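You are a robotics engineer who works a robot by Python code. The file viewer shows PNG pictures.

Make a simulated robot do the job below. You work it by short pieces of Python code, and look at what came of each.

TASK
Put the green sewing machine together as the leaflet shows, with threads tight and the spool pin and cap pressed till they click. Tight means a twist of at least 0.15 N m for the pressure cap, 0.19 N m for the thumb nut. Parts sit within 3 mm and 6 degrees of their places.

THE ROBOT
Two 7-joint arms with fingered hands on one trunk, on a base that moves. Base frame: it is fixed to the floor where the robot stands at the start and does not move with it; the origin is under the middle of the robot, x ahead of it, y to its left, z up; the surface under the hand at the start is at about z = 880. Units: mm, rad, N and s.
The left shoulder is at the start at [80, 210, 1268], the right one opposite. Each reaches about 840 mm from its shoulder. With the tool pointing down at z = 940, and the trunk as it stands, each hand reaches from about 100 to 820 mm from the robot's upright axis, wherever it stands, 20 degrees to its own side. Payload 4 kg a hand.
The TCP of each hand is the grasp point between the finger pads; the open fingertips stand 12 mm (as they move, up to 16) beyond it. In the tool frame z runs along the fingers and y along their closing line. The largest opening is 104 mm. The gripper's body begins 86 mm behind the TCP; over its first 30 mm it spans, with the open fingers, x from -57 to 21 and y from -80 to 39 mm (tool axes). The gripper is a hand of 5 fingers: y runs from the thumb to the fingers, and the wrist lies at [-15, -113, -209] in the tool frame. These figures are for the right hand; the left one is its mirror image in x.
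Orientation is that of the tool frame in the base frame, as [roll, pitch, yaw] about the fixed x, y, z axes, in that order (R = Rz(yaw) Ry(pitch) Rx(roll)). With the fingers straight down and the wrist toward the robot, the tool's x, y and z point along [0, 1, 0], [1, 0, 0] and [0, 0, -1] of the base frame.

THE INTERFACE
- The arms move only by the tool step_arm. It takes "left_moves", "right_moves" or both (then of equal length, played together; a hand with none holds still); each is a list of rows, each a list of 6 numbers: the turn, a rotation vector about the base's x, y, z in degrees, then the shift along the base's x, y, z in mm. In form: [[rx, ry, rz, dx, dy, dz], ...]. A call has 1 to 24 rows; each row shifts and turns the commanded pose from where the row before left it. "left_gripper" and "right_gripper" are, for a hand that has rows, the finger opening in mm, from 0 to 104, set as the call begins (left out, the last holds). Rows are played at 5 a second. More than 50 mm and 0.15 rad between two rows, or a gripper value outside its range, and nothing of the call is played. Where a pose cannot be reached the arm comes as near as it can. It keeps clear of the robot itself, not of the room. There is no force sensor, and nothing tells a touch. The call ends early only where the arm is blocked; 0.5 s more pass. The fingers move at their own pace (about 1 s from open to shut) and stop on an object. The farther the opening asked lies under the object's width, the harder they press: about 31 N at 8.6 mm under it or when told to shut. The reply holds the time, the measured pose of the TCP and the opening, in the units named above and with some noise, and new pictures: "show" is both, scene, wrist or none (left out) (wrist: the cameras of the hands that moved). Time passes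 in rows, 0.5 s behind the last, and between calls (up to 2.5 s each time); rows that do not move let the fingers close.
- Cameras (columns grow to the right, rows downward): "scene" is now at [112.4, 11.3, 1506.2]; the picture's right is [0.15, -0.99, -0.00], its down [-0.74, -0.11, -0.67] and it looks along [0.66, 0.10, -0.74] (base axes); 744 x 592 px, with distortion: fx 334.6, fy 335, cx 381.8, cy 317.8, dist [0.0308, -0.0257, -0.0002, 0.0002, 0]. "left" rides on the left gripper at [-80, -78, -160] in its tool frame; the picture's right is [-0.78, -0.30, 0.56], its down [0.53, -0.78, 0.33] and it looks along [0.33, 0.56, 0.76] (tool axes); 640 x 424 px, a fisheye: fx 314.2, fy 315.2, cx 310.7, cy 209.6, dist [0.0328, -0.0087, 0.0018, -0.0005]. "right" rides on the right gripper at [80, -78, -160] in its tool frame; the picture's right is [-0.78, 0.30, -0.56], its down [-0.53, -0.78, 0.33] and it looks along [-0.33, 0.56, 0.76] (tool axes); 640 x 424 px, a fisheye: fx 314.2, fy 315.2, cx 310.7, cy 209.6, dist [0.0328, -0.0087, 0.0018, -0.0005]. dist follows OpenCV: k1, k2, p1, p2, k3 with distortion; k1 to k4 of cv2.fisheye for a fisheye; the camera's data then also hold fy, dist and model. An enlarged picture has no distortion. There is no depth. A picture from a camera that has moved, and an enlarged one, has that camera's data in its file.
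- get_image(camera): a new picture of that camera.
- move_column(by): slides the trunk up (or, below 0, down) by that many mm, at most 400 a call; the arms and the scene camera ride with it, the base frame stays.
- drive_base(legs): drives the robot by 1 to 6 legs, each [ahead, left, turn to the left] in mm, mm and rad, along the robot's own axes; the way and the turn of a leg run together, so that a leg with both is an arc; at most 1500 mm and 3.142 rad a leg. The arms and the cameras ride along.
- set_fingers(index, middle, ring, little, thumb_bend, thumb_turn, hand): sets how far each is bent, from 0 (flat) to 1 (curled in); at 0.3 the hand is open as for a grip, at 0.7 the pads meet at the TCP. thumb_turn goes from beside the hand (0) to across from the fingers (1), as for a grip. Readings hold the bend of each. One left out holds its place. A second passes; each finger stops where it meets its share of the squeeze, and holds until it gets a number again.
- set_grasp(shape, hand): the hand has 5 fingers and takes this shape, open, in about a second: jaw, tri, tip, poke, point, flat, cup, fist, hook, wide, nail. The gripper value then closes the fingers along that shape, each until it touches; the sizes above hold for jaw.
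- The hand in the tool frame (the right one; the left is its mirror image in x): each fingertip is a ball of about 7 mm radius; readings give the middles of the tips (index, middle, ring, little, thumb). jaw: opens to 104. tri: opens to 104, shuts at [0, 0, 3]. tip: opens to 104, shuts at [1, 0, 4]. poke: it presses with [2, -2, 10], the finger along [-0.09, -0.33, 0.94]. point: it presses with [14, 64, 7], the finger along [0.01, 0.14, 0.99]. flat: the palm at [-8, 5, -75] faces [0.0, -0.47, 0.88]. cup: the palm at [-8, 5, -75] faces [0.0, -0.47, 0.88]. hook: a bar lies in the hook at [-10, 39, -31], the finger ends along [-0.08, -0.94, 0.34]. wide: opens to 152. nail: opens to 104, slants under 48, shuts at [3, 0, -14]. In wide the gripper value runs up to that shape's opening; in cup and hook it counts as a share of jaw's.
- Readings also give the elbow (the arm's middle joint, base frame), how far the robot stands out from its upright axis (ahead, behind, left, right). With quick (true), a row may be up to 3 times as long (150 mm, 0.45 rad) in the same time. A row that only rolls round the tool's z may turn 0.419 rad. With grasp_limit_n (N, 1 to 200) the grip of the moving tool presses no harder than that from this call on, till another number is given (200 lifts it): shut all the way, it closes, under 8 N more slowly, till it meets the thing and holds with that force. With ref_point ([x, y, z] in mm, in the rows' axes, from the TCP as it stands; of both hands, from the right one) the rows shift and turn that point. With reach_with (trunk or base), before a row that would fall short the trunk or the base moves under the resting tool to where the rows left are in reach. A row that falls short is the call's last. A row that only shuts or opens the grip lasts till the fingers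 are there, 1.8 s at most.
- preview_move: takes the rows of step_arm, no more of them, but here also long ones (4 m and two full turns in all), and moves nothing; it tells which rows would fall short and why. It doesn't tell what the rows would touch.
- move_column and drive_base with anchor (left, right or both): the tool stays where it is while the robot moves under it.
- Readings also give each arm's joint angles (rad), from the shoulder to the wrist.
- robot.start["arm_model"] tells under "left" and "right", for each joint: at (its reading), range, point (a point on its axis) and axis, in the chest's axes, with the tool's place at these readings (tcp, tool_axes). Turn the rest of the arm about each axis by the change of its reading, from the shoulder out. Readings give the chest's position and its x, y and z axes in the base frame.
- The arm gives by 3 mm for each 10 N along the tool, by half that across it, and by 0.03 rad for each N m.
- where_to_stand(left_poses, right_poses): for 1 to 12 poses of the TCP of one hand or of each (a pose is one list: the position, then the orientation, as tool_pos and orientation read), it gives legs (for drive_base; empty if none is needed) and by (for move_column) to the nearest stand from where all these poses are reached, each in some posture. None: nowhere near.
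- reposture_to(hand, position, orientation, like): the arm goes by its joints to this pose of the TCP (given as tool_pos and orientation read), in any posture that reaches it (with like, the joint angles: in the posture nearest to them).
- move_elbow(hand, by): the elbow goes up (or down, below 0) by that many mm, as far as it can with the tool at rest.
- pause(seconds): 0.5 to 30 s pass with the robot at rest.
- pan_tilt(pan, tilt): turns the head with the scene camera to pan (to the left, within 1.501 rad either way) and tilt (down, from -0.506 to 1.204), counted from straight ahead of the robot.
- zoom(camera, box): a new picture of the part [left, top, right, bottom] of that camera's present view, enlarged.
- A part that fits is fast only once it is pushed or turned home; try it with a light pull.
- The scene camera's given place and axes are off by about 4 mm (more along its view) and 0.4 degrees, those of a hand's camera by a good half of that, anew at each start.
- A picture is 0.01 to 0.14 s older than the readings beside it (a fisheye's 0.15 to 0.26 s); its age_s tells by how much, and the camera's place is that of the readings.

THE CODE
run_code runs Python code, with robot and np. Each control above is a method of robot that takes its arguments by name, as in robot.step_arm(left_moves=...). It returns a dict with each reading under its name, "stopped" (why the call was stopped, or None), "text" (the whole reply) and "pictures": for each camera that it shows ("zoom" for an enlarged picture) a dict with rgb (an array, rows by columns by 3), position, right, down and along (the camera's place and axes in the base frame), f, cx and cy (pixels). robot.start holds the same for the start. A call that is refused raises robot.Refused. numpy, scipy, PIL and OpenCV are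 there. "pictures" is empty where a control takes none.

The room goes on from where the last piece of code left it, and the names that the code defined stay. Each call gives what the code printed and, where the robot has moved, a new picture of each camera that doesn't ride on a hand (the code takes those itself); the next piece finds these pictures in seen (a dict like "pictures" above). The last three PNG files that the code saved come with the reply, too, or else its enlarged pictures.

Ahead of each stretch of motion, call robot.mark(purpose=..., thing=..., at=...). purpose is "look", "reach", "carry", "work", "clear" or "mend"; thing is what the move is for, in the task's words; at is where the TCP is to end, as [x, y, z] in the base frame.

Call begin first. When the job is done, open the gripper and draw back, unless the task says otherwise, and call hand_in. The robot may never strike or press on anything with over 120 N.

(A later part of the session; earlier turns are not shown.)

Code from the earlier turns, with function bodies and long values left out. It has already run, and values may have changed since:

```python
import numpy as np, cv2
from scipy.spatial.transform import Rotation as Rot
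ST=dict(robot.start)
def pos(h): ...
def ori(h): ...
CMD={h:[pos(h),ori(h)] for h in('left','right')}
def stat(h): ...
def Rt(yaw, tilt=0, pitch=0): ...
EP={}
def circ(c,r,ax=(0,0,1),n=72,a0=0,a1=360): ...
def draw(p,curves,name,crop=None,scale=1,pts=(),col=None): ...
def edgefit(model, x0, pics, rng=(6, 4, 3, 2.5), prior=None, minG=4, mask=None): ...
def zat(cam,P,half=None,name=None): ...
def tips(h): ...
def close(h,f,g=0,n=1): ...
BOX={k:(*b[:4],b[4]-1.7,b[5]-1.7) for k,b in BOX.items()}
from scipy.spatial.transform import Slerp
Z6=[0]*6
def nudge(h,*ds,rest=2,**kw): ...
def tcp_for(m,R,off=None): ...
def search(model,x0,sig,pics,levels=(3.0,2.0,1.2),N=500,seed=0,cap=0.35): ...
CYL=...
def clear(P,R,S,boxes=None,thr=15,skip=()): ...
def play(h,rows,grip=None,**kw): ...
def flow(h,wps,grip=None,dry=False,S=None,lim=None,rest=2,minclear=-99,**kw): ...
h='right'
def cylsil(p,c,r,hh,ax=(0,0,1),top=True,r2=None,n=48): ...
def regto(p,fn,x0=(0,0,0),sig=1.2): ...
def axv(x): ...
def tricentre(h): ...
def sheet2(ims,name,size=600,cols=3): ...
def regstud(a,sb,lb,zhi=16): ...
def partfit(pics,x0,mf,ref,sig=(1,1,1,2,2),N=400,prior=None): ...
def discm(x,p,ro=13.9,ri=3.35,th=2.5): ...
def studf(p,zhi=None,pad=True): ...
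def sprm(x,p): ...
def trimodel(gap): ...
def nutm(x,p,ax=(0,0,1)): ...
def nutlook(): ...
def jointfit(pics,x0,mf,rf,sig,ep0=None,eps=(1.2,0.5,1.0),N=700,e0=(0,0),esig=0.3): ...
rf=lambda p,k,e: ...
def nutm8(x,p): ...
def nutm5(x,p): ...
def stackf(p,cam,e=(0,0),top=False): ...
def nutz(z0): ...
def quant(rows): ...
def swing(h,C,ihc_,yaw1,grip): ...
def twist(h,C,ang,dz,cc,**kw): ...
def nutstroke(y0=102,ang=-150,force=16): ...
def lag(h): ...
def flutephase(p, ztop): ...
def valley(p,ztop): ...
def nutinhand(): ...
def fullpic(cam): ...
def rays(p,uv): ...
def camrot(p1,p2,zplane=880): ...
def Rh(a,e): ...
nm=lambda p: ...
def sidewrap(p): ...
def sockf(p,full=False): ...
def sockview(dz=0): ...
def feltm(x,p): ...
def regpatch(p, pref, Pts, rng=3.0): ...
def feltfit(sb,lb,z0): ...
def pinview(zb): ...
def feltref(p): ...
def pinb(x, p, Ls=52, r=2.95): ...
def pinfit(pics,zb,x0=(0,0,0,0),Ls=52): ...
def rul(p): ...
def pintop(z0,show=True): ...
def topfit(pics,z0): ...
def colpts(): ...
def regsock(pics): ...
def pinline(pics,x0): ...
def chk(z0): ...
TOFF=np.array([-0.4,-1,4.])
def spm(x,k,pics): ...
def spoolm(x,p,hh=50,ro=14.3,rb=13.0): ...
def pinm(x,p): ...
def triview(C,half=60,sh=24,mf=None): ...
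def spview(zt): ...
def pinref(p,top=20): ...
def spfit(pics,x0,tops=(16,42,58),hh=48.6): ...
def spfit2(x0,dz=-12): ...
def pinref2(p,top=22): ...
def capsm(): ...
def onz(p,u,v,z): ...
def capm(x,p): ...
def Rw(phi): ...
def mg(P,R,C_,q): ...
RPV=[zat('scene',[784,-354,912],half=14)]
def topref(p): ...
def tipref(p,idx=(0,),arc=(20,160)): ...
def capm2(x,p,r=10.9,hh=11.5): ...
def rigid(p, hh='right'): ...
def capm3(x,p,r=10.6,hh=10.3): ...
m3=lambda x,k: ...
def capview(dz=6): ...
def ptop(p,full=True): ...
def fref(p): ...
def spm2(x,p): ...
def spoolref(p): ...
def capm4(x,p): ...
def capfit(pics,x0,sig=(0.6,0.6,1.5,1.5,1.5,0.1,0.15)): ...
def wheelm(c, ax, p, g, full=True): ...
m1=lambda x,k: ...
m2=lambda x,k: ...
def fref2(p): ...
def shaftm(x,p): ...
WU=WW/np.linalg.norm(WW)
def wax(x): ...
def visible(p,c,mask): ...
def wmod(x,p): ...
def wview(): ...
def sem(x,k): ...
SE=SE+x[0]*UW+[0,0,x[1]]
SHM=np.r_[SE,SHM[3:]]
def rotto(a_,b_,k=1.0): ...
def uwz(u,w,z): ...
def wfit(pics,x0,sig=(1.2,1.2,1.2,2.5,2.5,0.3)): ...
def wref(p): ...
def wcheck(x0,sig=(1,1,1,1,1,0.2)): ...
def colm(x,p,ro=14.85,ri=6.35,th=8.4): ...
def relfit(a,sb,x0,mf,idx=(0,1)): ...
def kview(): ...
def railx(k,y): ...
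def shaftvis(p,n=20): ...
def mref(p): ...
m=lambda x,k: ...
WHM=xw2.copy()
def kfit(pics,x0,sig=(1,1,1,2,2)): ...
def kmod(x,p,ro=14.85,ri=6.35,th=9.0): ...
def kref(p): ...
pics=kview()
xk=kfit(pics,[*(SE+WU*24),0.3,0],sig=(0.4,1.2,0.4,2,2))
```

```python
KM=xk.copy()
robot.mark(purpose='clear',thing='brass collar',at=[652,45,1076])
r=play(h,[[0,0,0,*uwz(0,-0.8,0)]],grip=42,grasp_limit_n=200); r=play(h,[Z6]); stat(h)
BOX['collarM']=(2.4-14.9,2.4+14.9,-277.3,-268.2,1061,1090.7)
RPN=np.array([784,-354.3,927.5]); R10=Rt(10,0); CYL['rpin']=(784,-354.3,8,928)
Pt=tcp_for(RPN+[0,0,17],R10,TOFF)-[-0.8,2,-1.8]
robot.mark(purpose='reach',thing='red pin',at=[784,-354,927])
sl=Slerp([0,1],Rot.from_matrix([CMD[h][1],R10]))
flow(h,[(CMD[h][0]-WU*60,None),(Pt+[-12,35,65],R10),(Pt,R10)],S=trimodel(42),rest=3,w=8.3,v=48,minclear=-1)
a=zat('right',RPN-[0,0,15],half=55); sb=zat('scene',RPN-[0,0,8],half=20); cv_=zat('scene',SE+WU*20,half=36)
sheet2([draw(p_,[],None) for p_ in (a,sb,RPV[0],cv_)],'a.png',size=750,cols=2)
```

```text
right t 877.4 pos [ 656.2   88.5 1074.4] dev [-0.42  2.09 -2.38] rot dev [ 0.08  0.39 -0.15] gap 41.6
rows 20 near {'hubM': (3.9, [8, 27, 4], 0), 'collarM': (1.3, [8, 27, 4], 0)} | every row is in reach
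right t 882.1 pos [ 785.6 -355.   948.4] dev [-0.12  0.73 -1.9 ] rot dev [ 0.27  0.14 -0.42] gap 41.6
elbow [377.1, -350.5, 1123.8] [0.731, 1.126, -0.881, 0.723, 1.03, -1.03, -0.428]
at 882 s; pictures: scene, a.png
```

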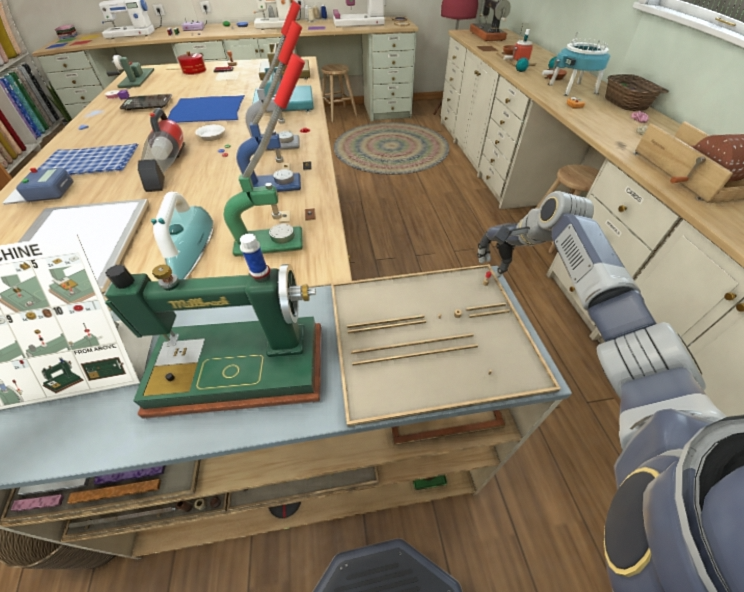

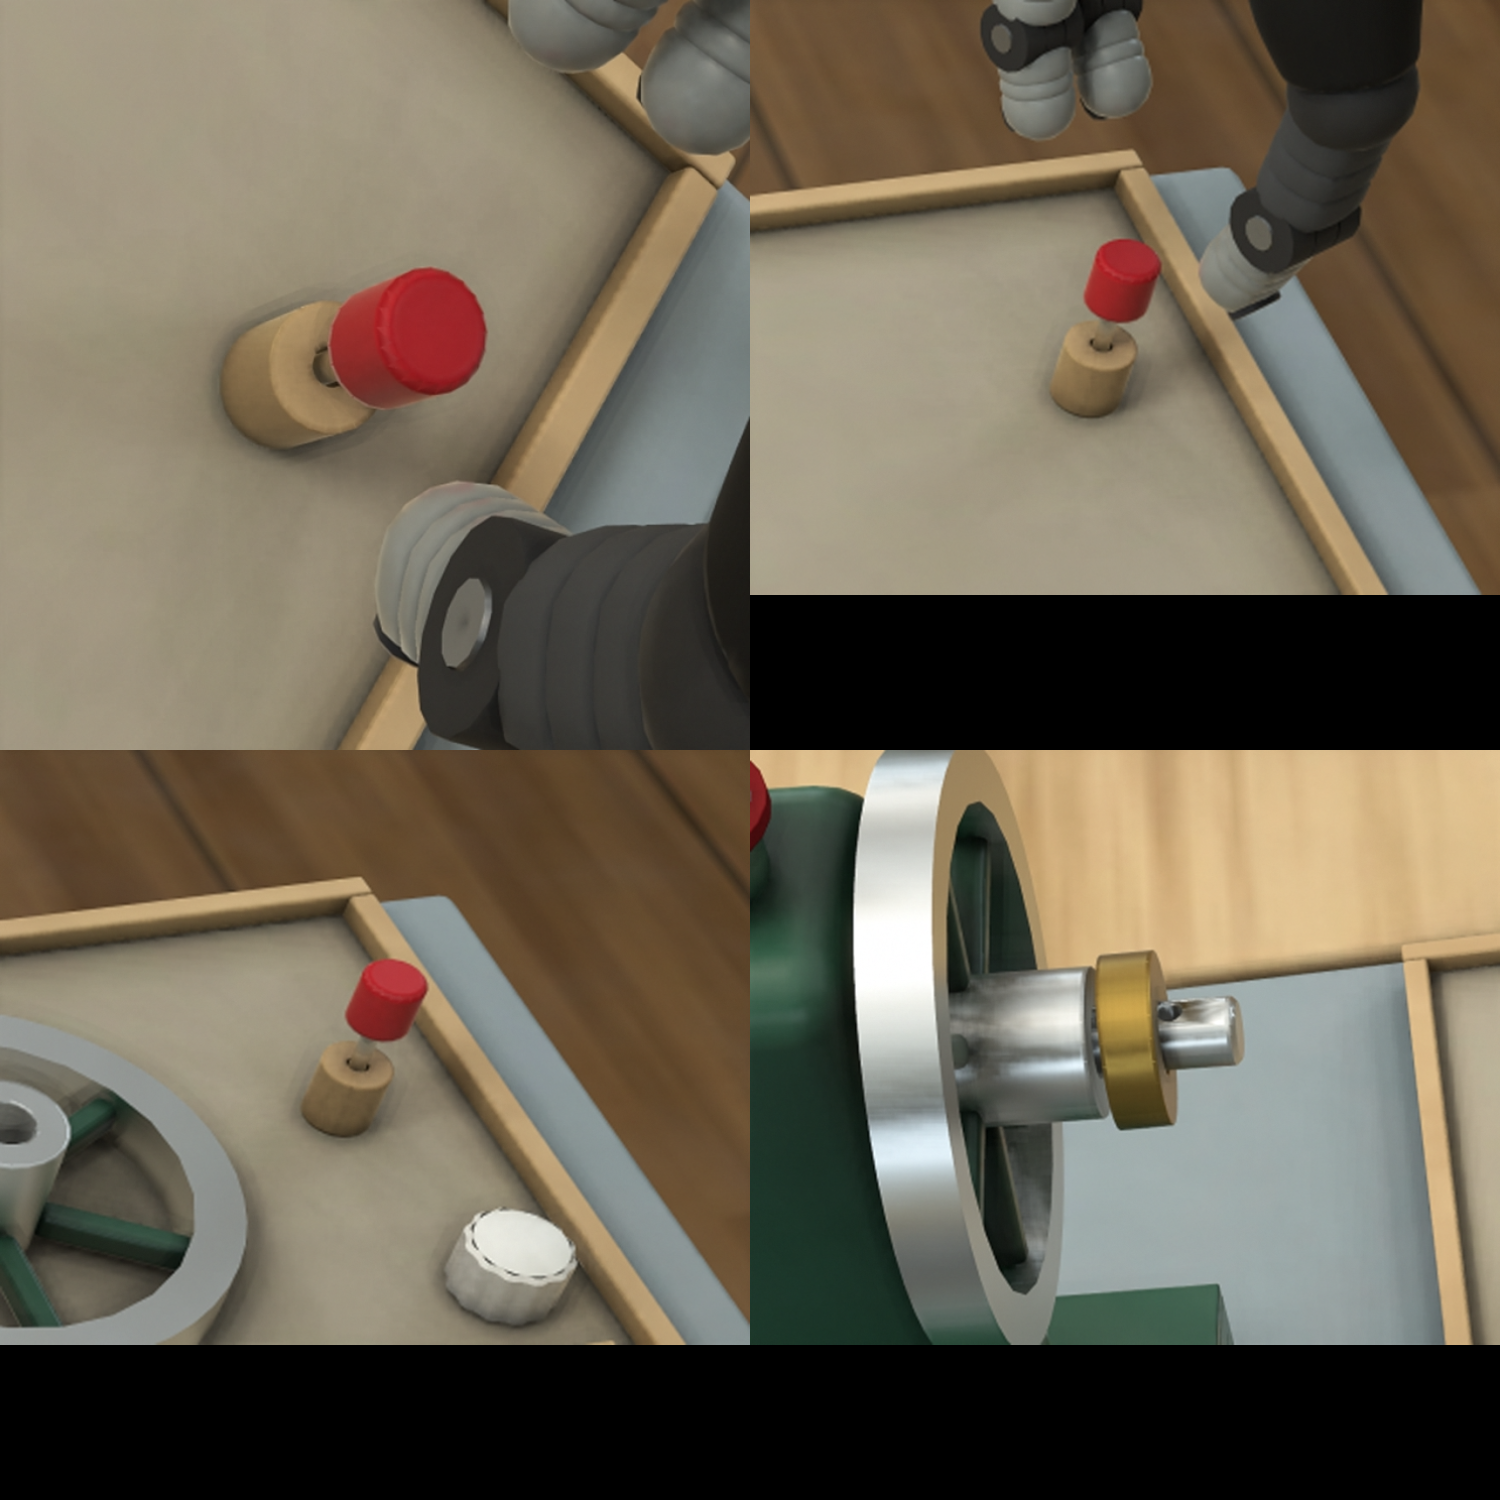

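```python
def rpm(x,p,shank=(2,7)):
    # x: head top centre, lean(2), head r, head h
    ax=axv(x[3:5]); c=np.array(x[:3]); s=cylsil(p,c-ax*0.5,x[5],x[6]-0.5,ax); o=[s[1]]+[np.linspace(q[0],q[-1],14) for q in s[2:]]+[s[0]]
    if shank:
        t=cylsil(p,c-ax*(x[6]+shank[0]),2.0,shank[1]-shank[0],ax); o+=[np.linspace(q[0],q[-1],max(6,int(shank[1]-shank[0])*2)) for q in t[2:]]
    return o
def standm(x,p): s=cylsil(p,[x[0],x[1],889.6+x[3]],x[2],x[3]); return [s[1]]+[np.linspace(q[0],q[-1],12) for q in s[2:]]
pics=[a,sb,RPV[0]]
ms=lambda x,k:standm(x,pics[k+1]); xs_=search(ms,[784,-355,7.5,14],[1,1,.3,1],pics[1:],N=300); xs_=edgefit(ms,xs_,pics[1:],rng=(3,2))
regto(a,lambda p:standm(xs_,p),sig=2)
m=lambda x,k:rpm(x,pics[k],None if k==0 else (5,9))
x=search(m,[*RPN,0,0,6.3,12],[1.5,1.5,1.5,2,2,.3,.7],pics,N=600); x=edgefit(m,x,pics,rng=(3,2)); RPX=x.copy()
regto(cv_,lambda p:kref(p)+[shaftm(SHM,p)[2]]*2,sig=0.4)
mk=lambda x,k:kmod(np.r_[SE+uwz(0,x[0],-0.4),x[1],x[2]],cv_); xk=search(mk,[22.4,0,0],[1,1,1],[cv_],N=200); xk=edgefit(mk,xk,[cv_],rng=(3,2))
sheet2([draw(p_,m(x,k)+standm(xs_,p_),None) for k,p_ in enumerate(pics)]+[draw(cv_,mk(xk,0)+shaftm(SHM,cv_)[2:],None)],'a.png',size=750,cols=2)
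```

```text
search [ 782.05 -353.48    6.98   12.4 ] 62.1
code220:3: RuntimeWarning: invalid value encountered in arccos
  a0=np.arccos(min(r/dist,0.99)); A=np.linspace(-a0,a0,n//2); ring=lambda cc,A,rr: cc+rr*(np.outer(np.cos(A),e1)+np.outer(np.sin(A),e2))
fit [  782.52  -354.12     7.13 -9423.48] med res 0.28 n 47
search [ 0.81 -0.44] 18.8
fit [ 0.87 -0.44] med res 0.16 n 26
search [ 782.28 -353.65  927.99   -1.65    0.4     6.28   11.48] 261.9
fit [ 782.54 -354.07  927.67   -1.23    0.23    6.36   11.63] med res 0.48 n 286
search [0.54 0.  ] 249.4
fit [0.52 0.12] med res 0.23 n 257
search [21.92  2.11 -0.92] 100.7
fit [21.88  1.94 -0.48] med res 0.29 n 116
at 882 s; pictures: a.png
```

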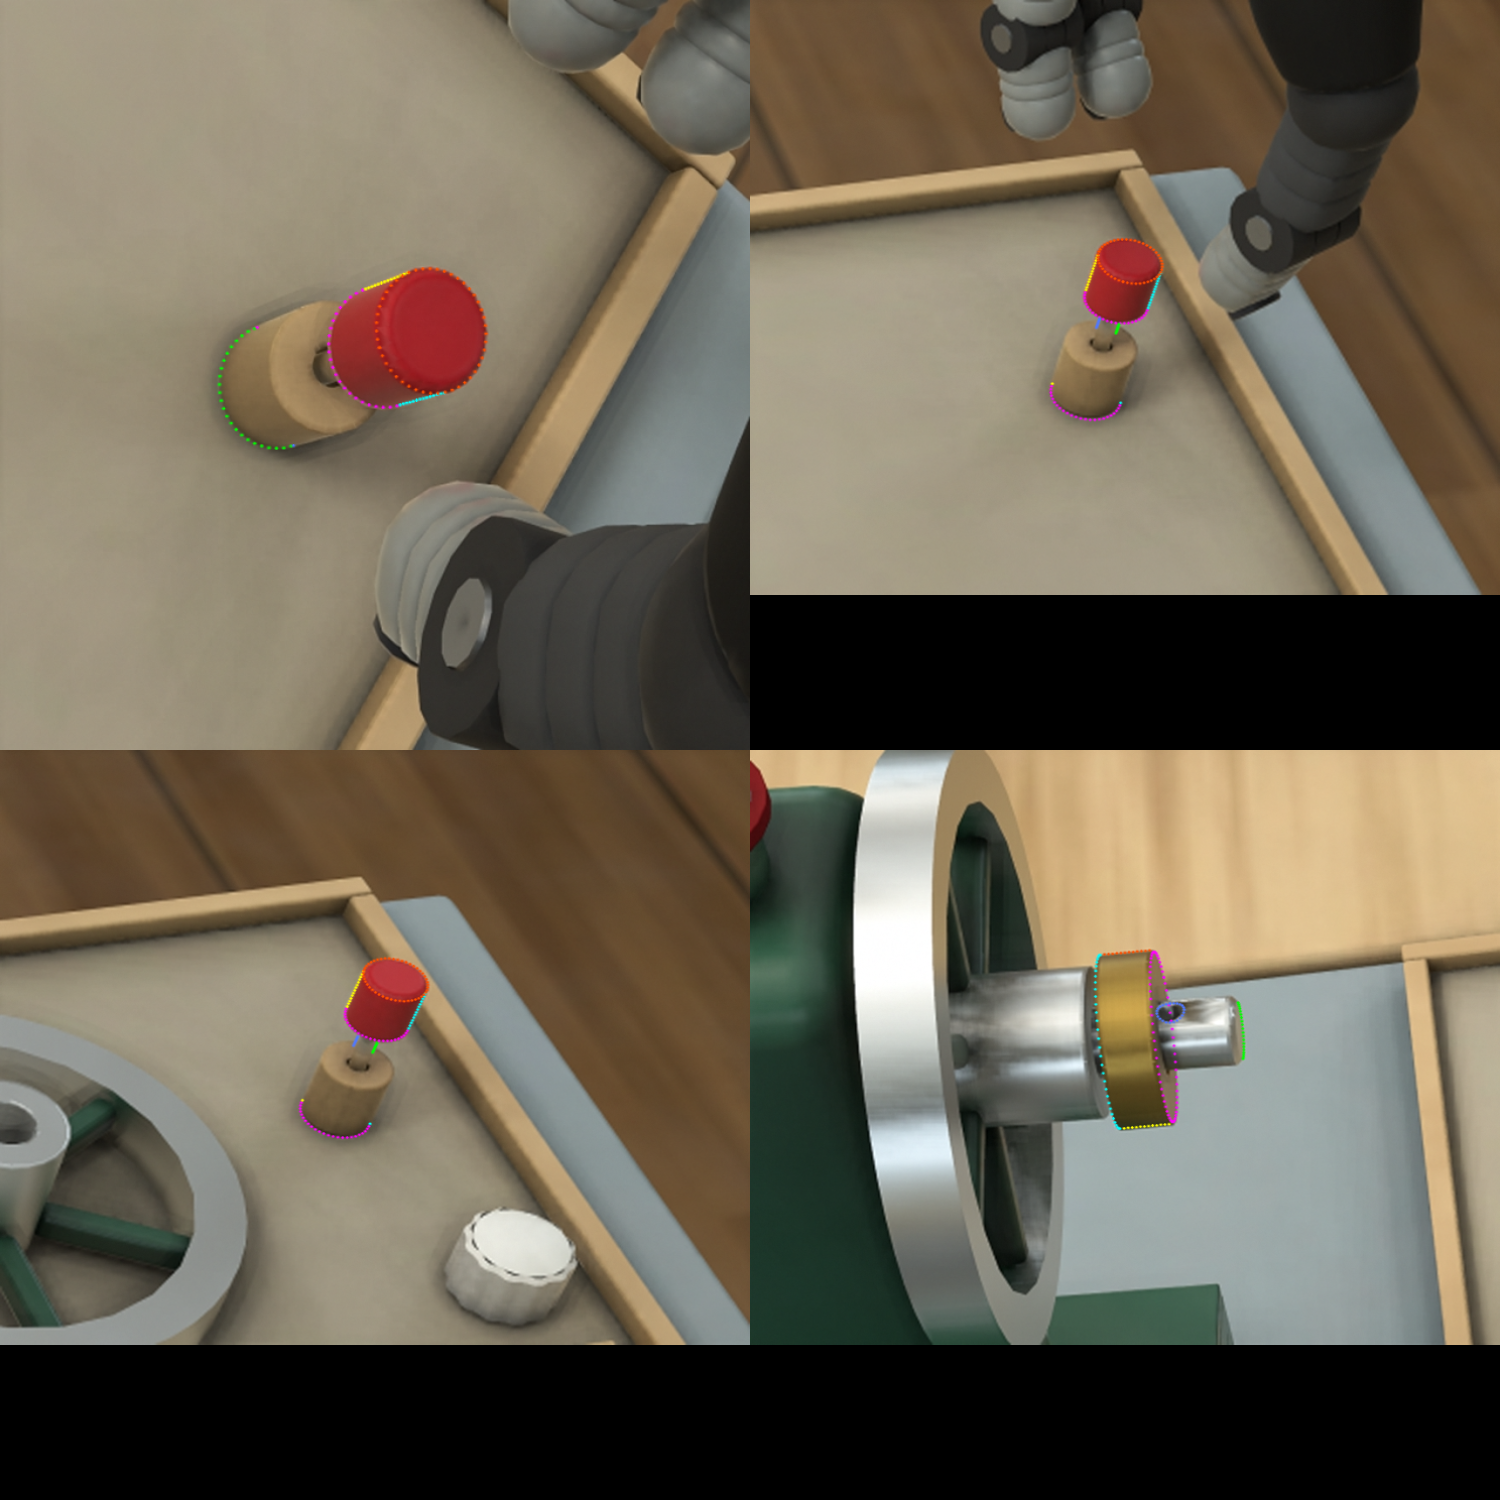

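```python
CYL.pop('rpin'); RPN=RPX[:3].copy(); KM=np.r_[SE+uwz(0,21.9,-0.4),0,0]
print(ori(h).T@(RPN-pos(h)))
d=RPN-(pos(h)+ori(h)@[0,0.3,-2.2])+[0,0,-0.8]; print(d)
r=play(h,[[0,0,0,*(d*k_)] for k_ in ([0.6,0.6,0.2],[0.4,0.4,0.35],[0,0,0.3],[0,0,0.15])]+[Z6]*3,grip=24,grasp_limit_n=200); stat(h)
a=zat('right',RPN-[0,0,6],half=48); sb=zat('scene',RPN-[0,0,8],half=18)
x=relfit(a,sb,pos(h)+ori(h)@[0,0.3,-2.2],lambda x,p:rpm([*x,-1,0,6.35,11.7],p,None))
```

```text
[ 1.33 -2.83 20.74]
[ -3.36   0.89 -23.73]
right t 883.7 pos [ 782.7 -354.7  923.5] dev [ 0.35  0.14 -3.07] rot dev [ 0.49  0.18 -0.36] gap 21.7
search [-1.46  0.68] 28.2
fit [-1.44  0.58] med res 0.35 n 34
search [0.32 1.27] 18.3
fit [0.18 1.26] med res 0.35 n 19
search [ 783.21 -353.06  925.77] 139.6
fit [ 783.08 -352.87  926.12] med res 0.54 n 143
in tool [ 1.77  0.67 -2.6 ] [[8.1, 19.0, 4.0], [-9.1, 19.0, 4.4], [-24.9, -6.8, -55.5], [-37.0, -7.6, -61.5], [0.3, -19.1, 3.0]]
at 884 s; pictures: scene, a.png
```

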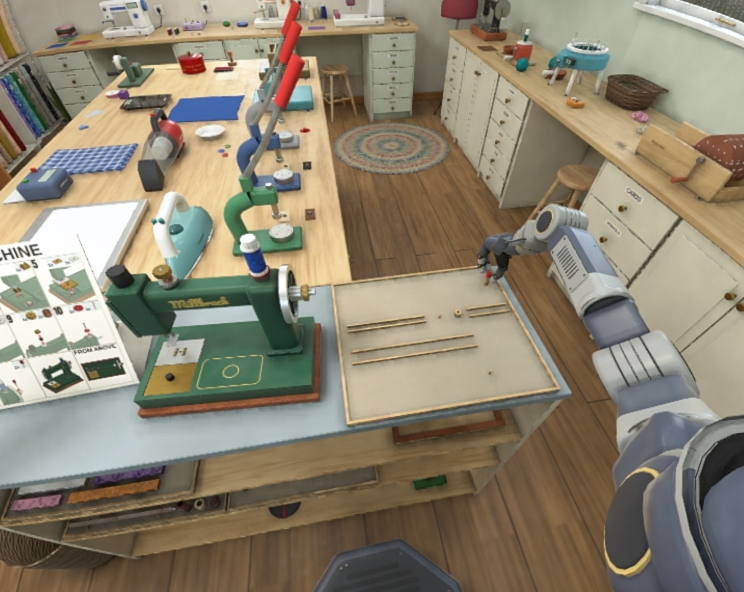

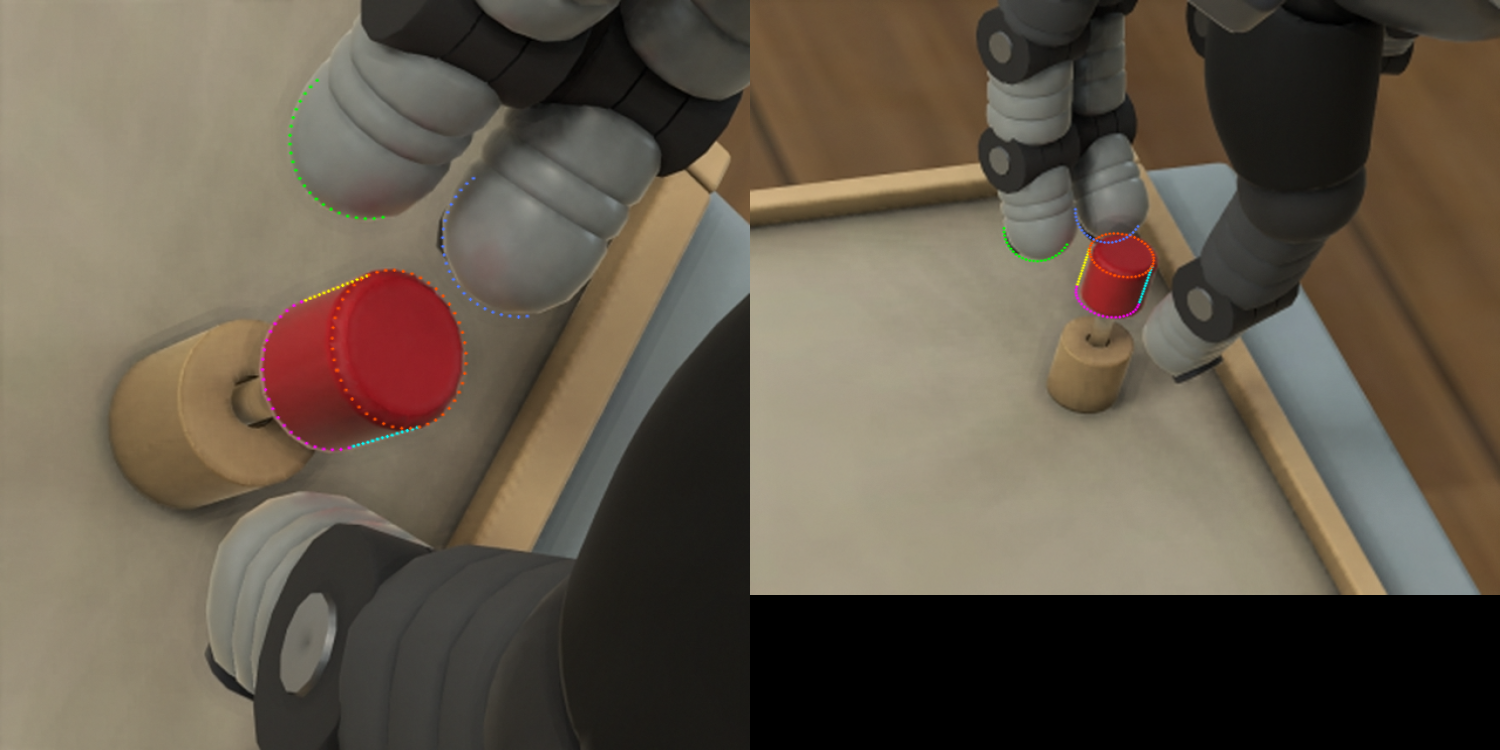

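```python
print(pos(h), CMD[h] if isinstance(CMD,dict) else CMD)
```

```text
[ 782.7 -354.7  923.5] [array([ 782.35, -354.84,  926.57]), array([[-0.17,  0.98, -0.  ],
       [ 0.98,  0.17,  0.  ],
       [ 0.  , -0.  , -1.  ]])]
at 884 s; pictures: none, as the robot has not moved
```

```python
a=zat('right',RPN[:3]-[0,0,10],half=70); sb=zat('scene',RPN[:3]-[0,0,10],half=36)
sheet2([a['rgb'],sb['rgb']],'a.png',size=750)
print(RPN, tips(h))
```

```text
[ 782.54 -354.07  927.67] [[ 800.06 -343.5   919.54]
 [ 802.94 -360.45  918.99]
 [ 780.34 -380.86  978.78]
 [ 781.59 -392.98  984.68]
 [ 763.81 -357.58  920.53]]
at 884 s; pictures: a.png
```

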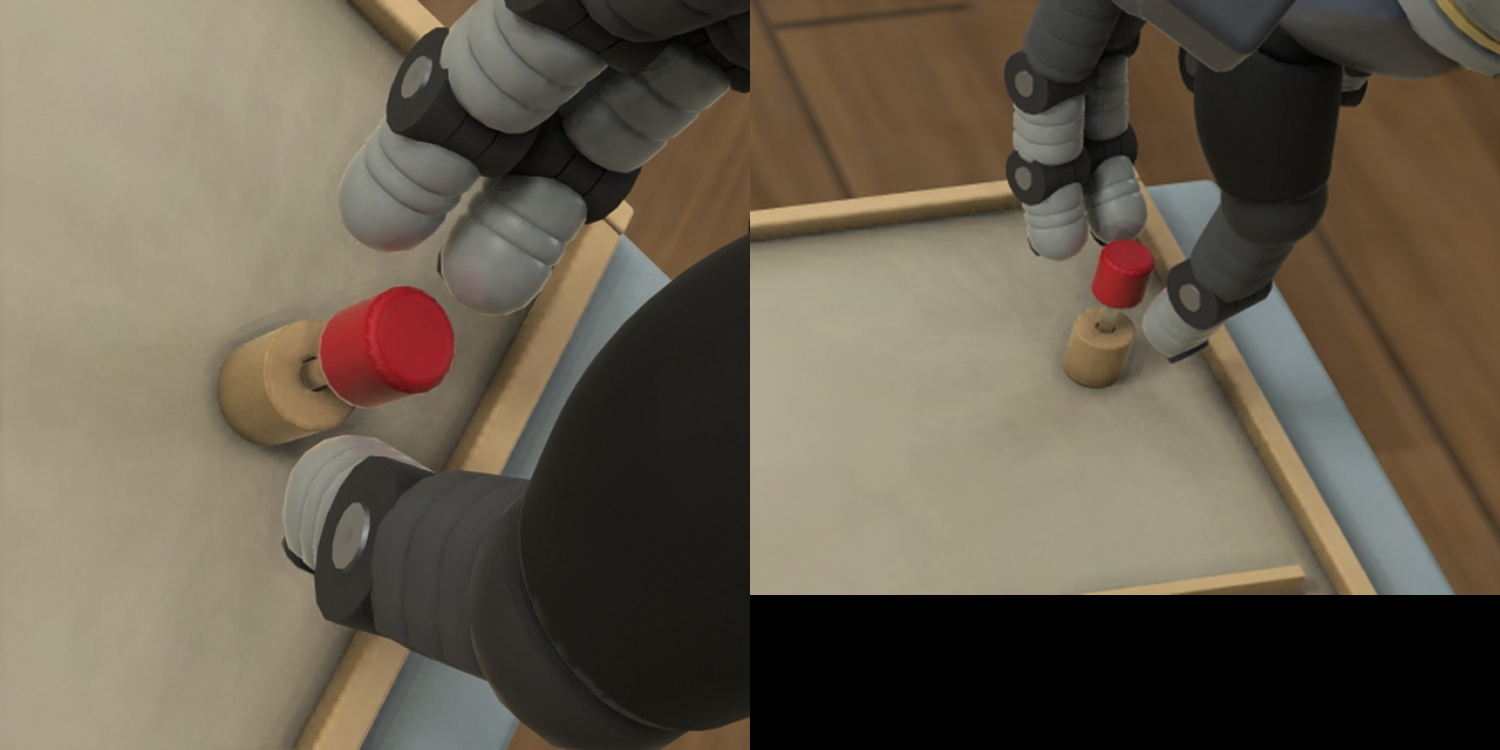

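```python
robot.mark(purpose='reach',thing='red pin',at=[782.5,-353.3,925])
nudge(h,[-0.2,1.3,1.2],rest=1)
close(h,12,n=3)
a=zat('right',RPN[:3]-[0,0,10],half=70); sb=zat('scene',RPN[:3]-[0,0,10],half=36)
sheet2([a['rgb'],sb['rgb']],'a.png',size=750); print(ST['right_fingertips'])
```

```text
right t 884.3 pos [ 782.3 -353.5  924.9] dev [ 0.15  0.04 -2.87] rot dev [ 0.21  0.13 -0.42] gap 22.7
right t 886.2 pos [ 782.  -353.7  924.8] dev [-0.15 -0.16 -2.97] rot dev [ 0.32  0.15 -0.42] gap 4.5
tips [9.7, 10.1, 4.1] [0.0, -8.5, 1.7] mid [ 781.97 -348.77  921.93]
[[9.7, 10.1, 4.1], [-8.6, 8.9, 3.8], [-24.5, -7.2, -63.4], [-36.1, -7.9, -67.9], [0.0, -8.5, 1.7]]
at 886 s; pictures: scene, a.png
```

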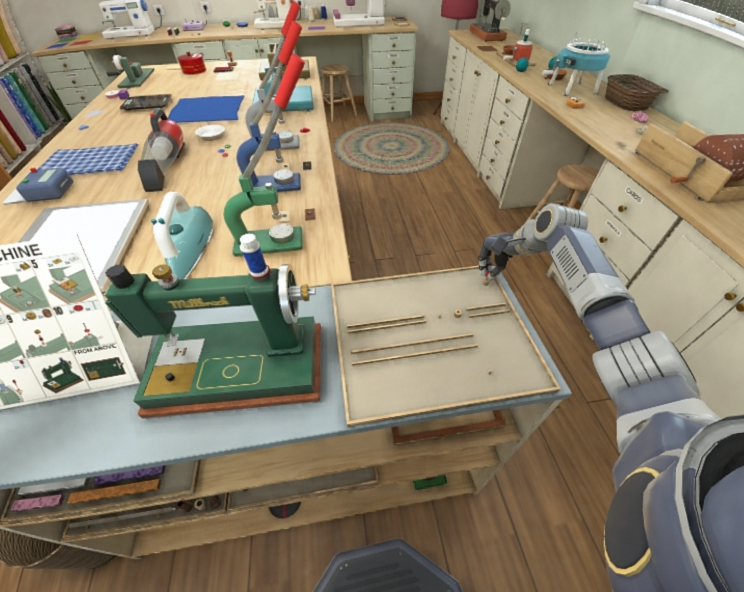

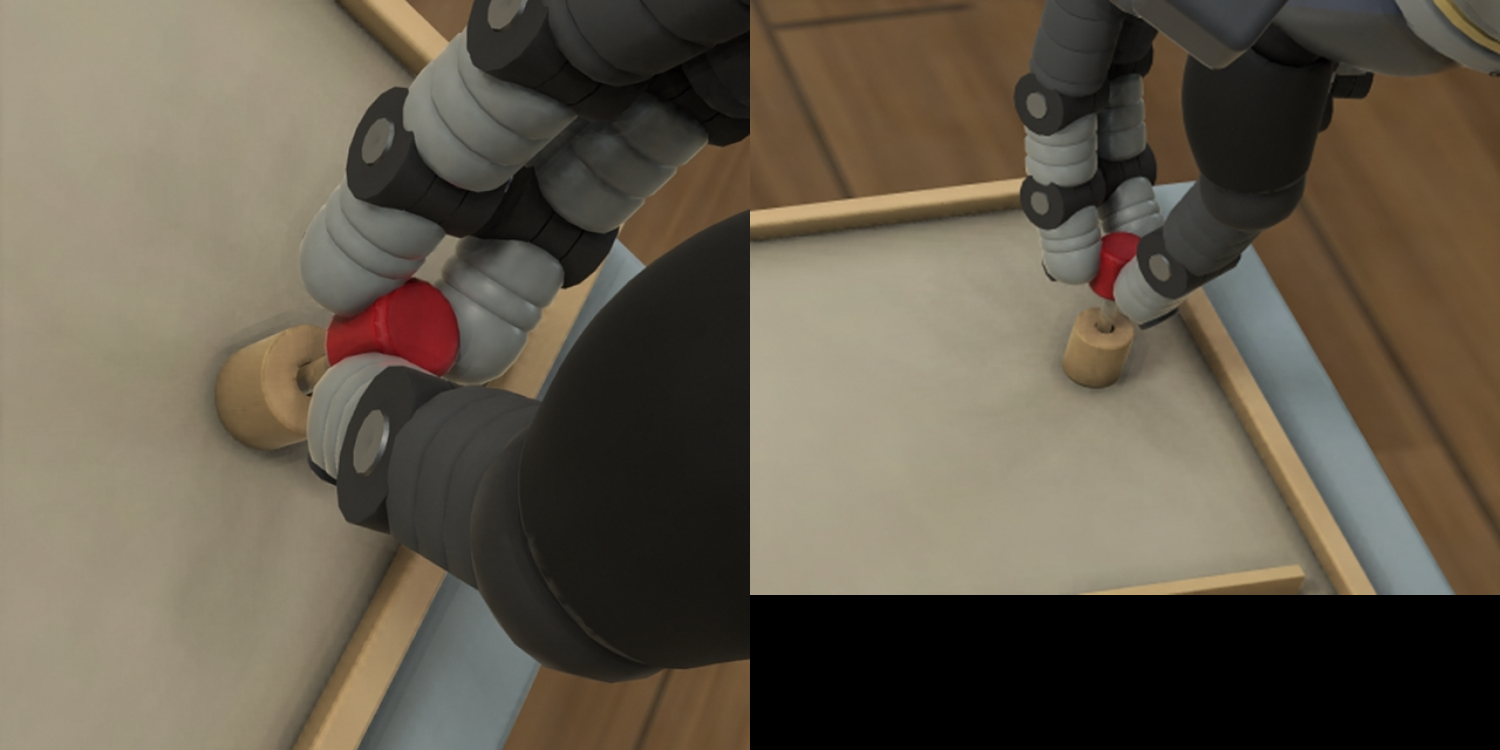

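```python
robot.mark(purpose='carry',thing='red pin',at=[782,-353.7,960])
nudge(h,[0,0,5],[0,0,8],[0,0,10],[0,0,12],rest=3)
c=pos(h)+[0,0,-12]
a=zat('right',c,half=70); sb=zat('scene',c,half=36)
sheet2([a['rgb'],sb['rgb']],'a.png',size=750); print(ST['right_fingertips'])
```

```text
right t 887.7 pos [ 783.9 -352.5  959. ] dev [ 1.75  1.04 -3.77] rot dev [ 0.32  0.15 -0.42] gap 4.7
[[9.7, 10.1, 4.1], [-8.6, 8.9, 3.8], [-24.8, -4.7, -65.4], [-36.7, -5.4, -70.7], [-0.2, -8.0, 1.8]]
at 888 s; pictures: scene, a.png
```

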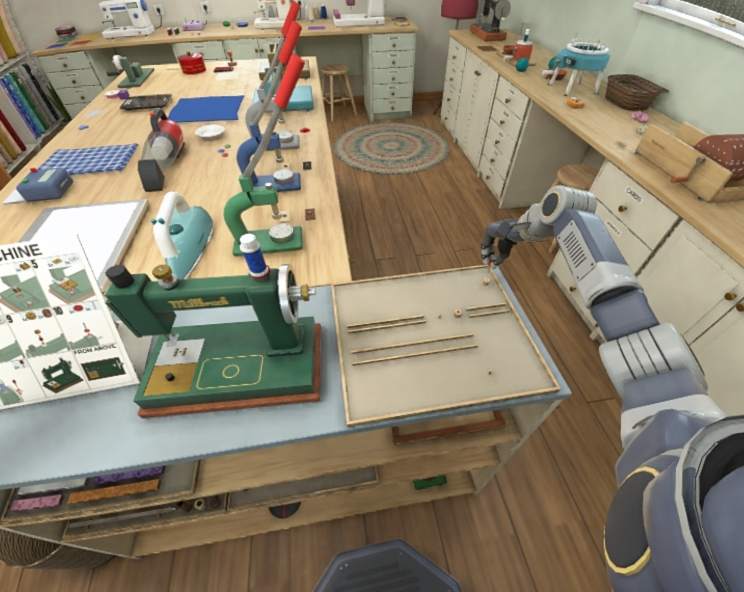

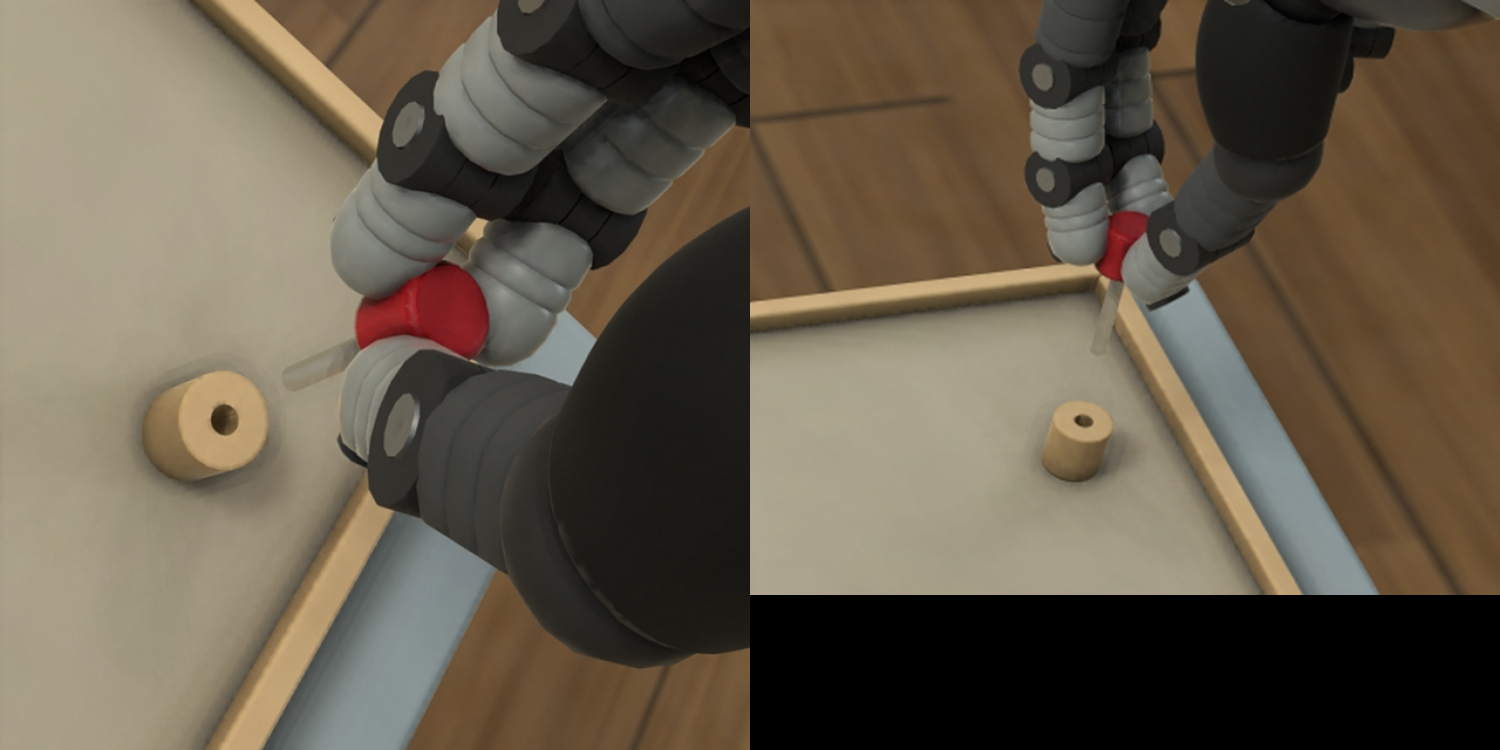

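```python
def pinm(x,p,head=True):
    # x: head top xyz, lean(2), total length
    ax=axv(x[3:5]); c=np.array(x[:3]); Lp=x[5]
    o=[]
    if head:
        s=cylsil(p,c-ax*0.5,6.35,11.3,ax); o+=[s[1],s[0]]+[np.linspace(q[0],q[-1],10) for q in s[2:]]
    t=cylsil(p,c-ax*(14),1.95,Lp-14.6,ax); o+=[np.linspace(q[0],q[-1],40) for q in t[2:]]
    t2=cylsil(p,c-ax*(14),1.5,Lp-14,ax); o+=[t2[1][::2]]
    return o
regto(a,lambda p:tipref(p,(0,)),sig=1.0); regto(sb,lambda p:tipref(p,(0,)),sig=1.2)
x0=np.r_[pos(h)+ori(h)@[0.5,3,-3],0,0,36]
m=lambda x,k:pinm(x,(a,sb)[k])
x=search(m,x0,[1.2,1.2,1.2,2,2,2],[a,sb],N=400); x=edgefit(m,x,[a,sb],rng=(3,2))
sheet2([draw(p_,m(x,k)+tipref(p_,(0,)),None) for k,p_ in enumerate((a,sb))],'a.png',size=750)
PX=x.copy(); tip=x[:3]-axv(x[3:5])*x[5]
print('top in tool',ori(h).T@(x[:3]-pos(h)),'tip in tool',ori(h).T@(tip-pos(h)),EP[a['ep']],EP[sb['ep']])
```

```text
search [-2.27  0.48] 18.1
fit [-2.17  0.52] med res 0.14 n 21
search [-1.14  2.04] 20.5
fit [-1.25  2.  ] med res 0.5 n 21
search [ 786.34 -350.68  962.09    2.04   -0.61   38.58] 177.7
fit [ 787.15 -351.16  961.21    3.45   -1.16   37.82] med res 0.46 n 249
top in tool [ 0.79  3.42 -2.21] tip in tool [ 1.7   1.37 35.54] [ 0.66  2.11 -0.28  0.    0.    0.  ] [-0.35  1.74 -1.55  0.    0.    0.  ]
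at 888 s; pictures: a.png
```

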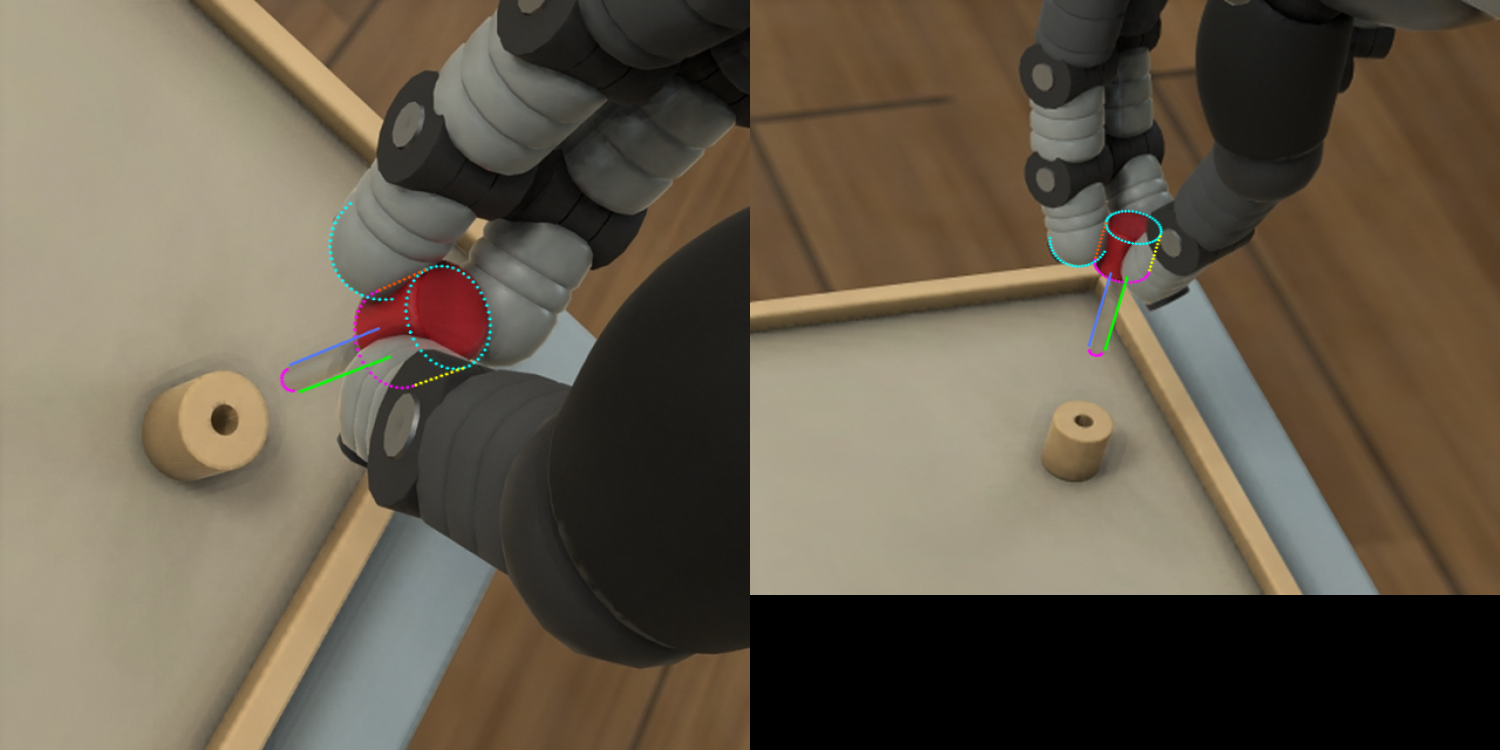

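```python
PAXT=ori(h).T@axv(PX[3:5]); PTIP=ori(h).T@(tip-pos(h)); print(PAXT,PTIP)
R0_=Rt(10,0); RP=rotto(R0_@PAXT,np.array([0,0,1.]))@R0_
S_=np.vstack([trimodel(6),np.linspace(PTIP,PTIP+PAXT*30,8)]) if np.ndim(trimodel(6))==2 and trimodel(6).shape[1]==3 else None
print(np.shape(trimodel(6))); print(BOX.keys())
```

```text
[-0.02  0.05 -1.  ] [ 1.7   1.37 35.54]
(158, 4)
dict_keys(['head', 'rail', 'arm', 'col', 'foot', 'bars', 'shaft', 'boss', 'stud', 'sock', 'bedR', 'bedL', 'bedF', 'bedB', 'recB', 'recL', 'recR', 'recF', 'wellfloor', 'table', 'wood', 'knob2', 'fknob', 'wheel', 'hubM', 'collarM'])
at 888 s; pictures: none, as the robot has not moved
```

```python
SP_=np.vstack([trimodel(6),np.c_[np.linspace(PTIP,PTIP+PAXT*26,10),np.full(10,2.0)]])
DEV=np.array([0,2,-2.])
for yaw in (0,5,10,20,30):
    R0_=Rt(yaw,0); R_=rotto(R0_@PAXT,np.array([0,0,1.]))@R0_
    Pfin=tcp_for(SE+uwz(0,10.7,14.85-26),R_,PTIP)
    print(yaw,Pfin,clear(Pfin,R_,trimodel(20),thr=15))
    print('  cam',Pfin+R_@[80,-78,-160])
Ph=tcp_for(SE+uwz(0,8,5.9+8),RP,PTIP)-DEV; print(Ph)
flow(h,[(CMD[h][0]+[-10,25,60],None),(Ph+[10,-90,12],RP),(Ph,RP)],S=SP_,dry=True)
```

```text
0 [ 652.46   78.43 1100.44] {'shaft': (9.3, [8, 16, 4]), 'wheel': (10.2, [6, 31, -27]), 'hubM': (1.8, [8, 16, 4]), 'collarM': (-0.9, [8, 16, 4])}
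  cam [ 565.95  162.2  1254.  ]
5 [ 652.55   78.15 1100.44] {'shaft': (9.0, [8, 16, 4]), 'wheel': (8.0, [6, 31, -27]), 'hubM': (1.4, [8, 16, 4]), 'collarM': (-0.9, [8, 16, 4])}
  cam [ 559.06  154.05 1254.  ]
10 [ 652.66   77.87 1100.44] {'shaft': (8.6, [8, 16, 4]), 'wheel': (5.8, [6, 31, -27]), 'hubM': (1.0, [8, 16, 4]), 'collarM': (-0.9, [8, 16, 4])}
  cam [ 552.91  145.34 1254.  ]
20 [ 652.95   77.36 1100.44] {'shaft': (8.1, [8, 16, 4]), 'wheel': (1.8, [6, 31, -27]), 'hubM': (0.7, [8, 16, 4]), 'collarM': (-0.9, [8, 16, 4])}
  cam [ 543.01  126.48 1254.  ]
30 [ 653.33   76.9  1100.44] {'shaft': (7.8, [8, 16, 4]), 'wheel': (-1.7, [6, 31, -27]), 'hubM': (0.6, [8, 16, 4]), 'collarM': (-0.8, [8, 16, 4])}
  cam [ 536.52  106.18 1254.  ]
[ 652.4    73.19 1127.49]
rows 15 near {} | every row is in reach
at 888 s; pictures: scene
```

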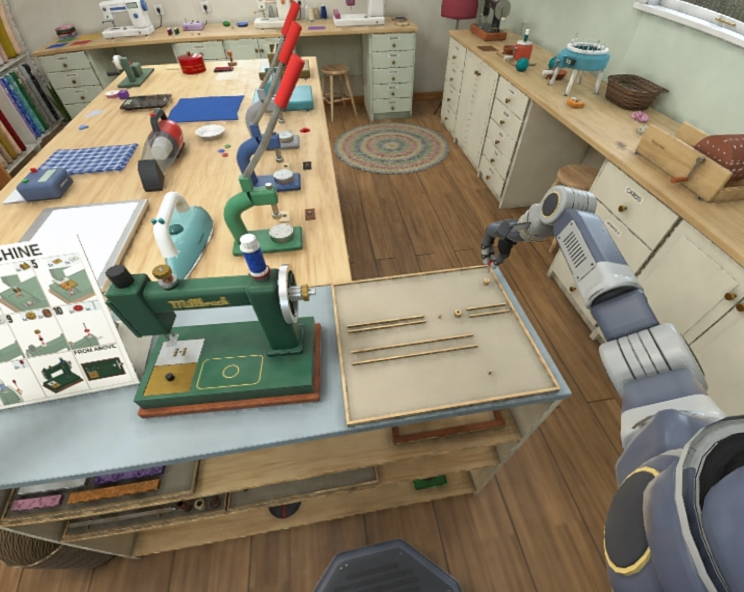

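```python
R0_=Rt(7,0); RP=rotto(R0_@PAXT,np.array([0,0,1.]))@R0_
Ph=tcp_for(SE+uwz(0,7.5,5.9+7),RP,PTIP)-DEV
robot.mark(purpose='carry',thing='red pin',at=[float(v) for v in Ph])
flow(h,[(CMD[h][0]+[-10,25,60],None),(Ph+[10,-90,12],RP),(Ph,RP)],S=SP_,rest=4,minclear=2)
def pview():
    c=SE+uwz(0,10,14)
    return zat('right',c,half=70),zat('scene',c+WU*6,half=42),zat('left',SE+[0,0,16],half=30)
pics=pview(); sheet2([p['rgb'] for p in pics],'a.png',size=660)
```

```text
rows 15 near {} | every row is in reach
right t 891.6 pos [ 653.7   75.8 1122.8] dev [ 1.42  2.95 -3.69] rot dev [ 0.4   0.03 -0.25] gap 5.1
elbow [473.1, -210.4, 1180.5] [0.119, 1.309, -1.054, 1.562, 0.613, -1.726, 0.953]
at 892 s; pictures: scene, a.png
```

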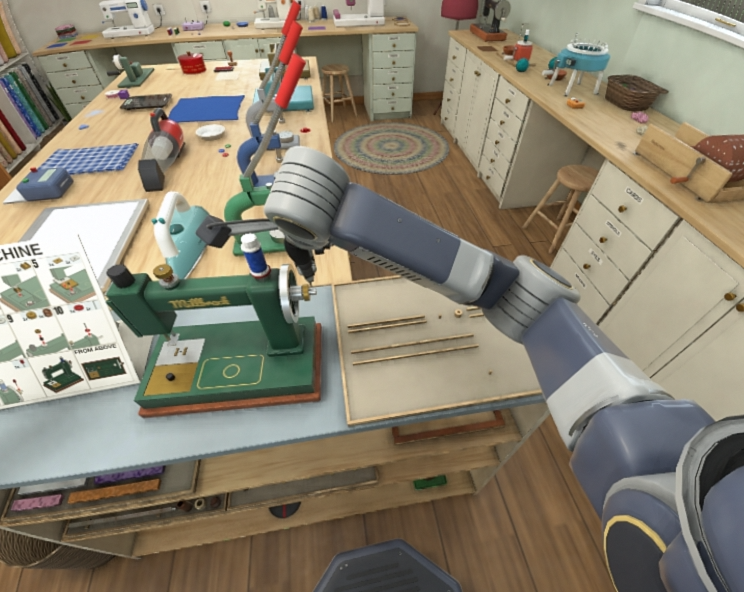

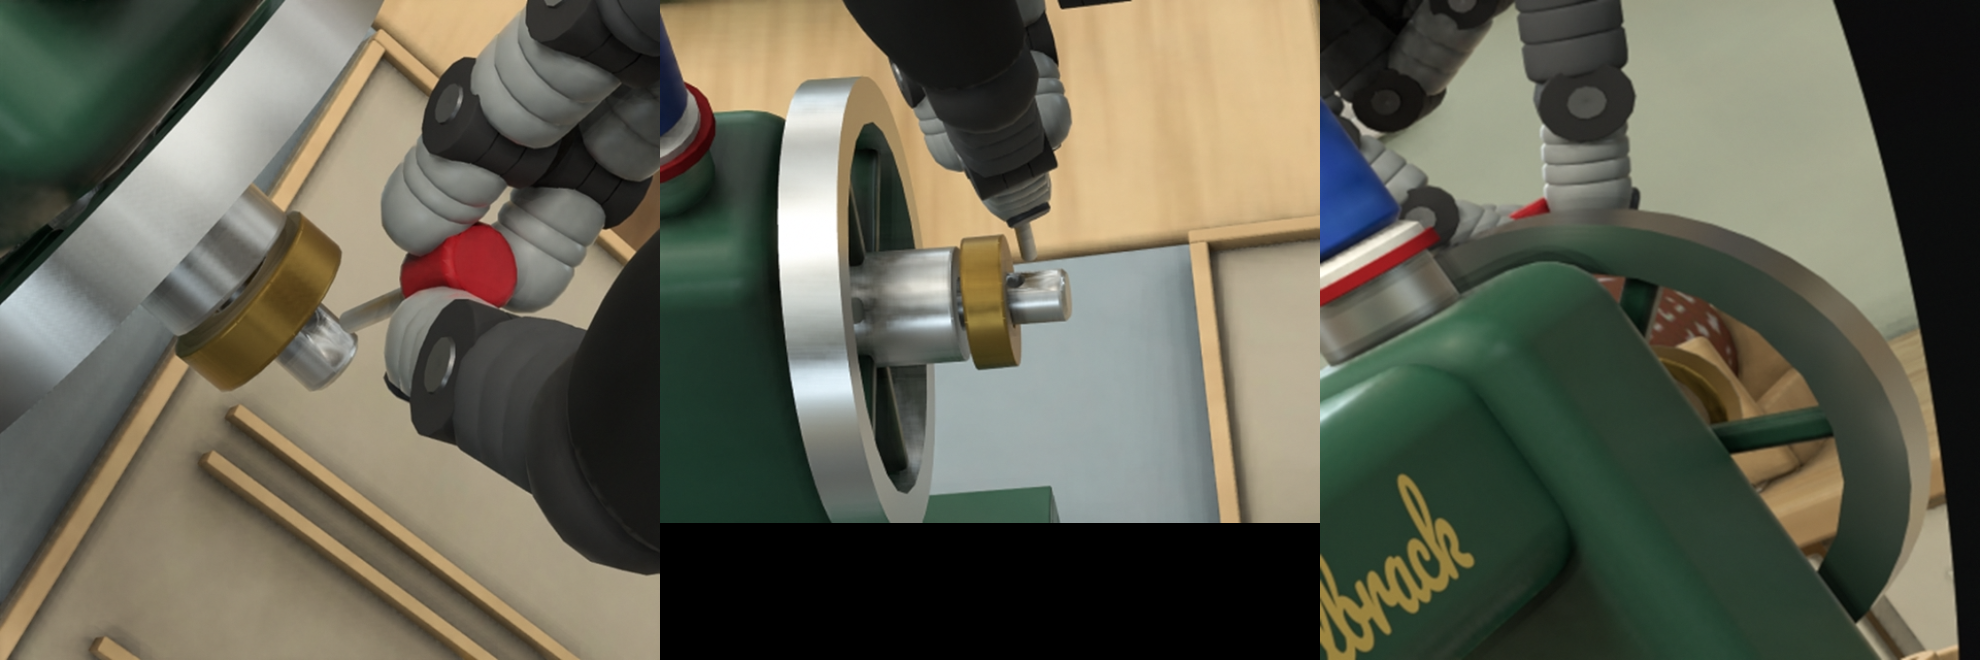

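```python
def pview():
    c=SE+uwz(0,10,12)
    return zat('right',c,half=50),zat('scene',c+WU*2,half=22)
pics=pview(); print([p['rgb'].shape for p in pics]); sheet2([p['rgb'] for p in pics],'a.png',size=900)
```

```text
[(640, 640, 3), (590, 744, 3)]
at 892 s; pictures: a.png
```

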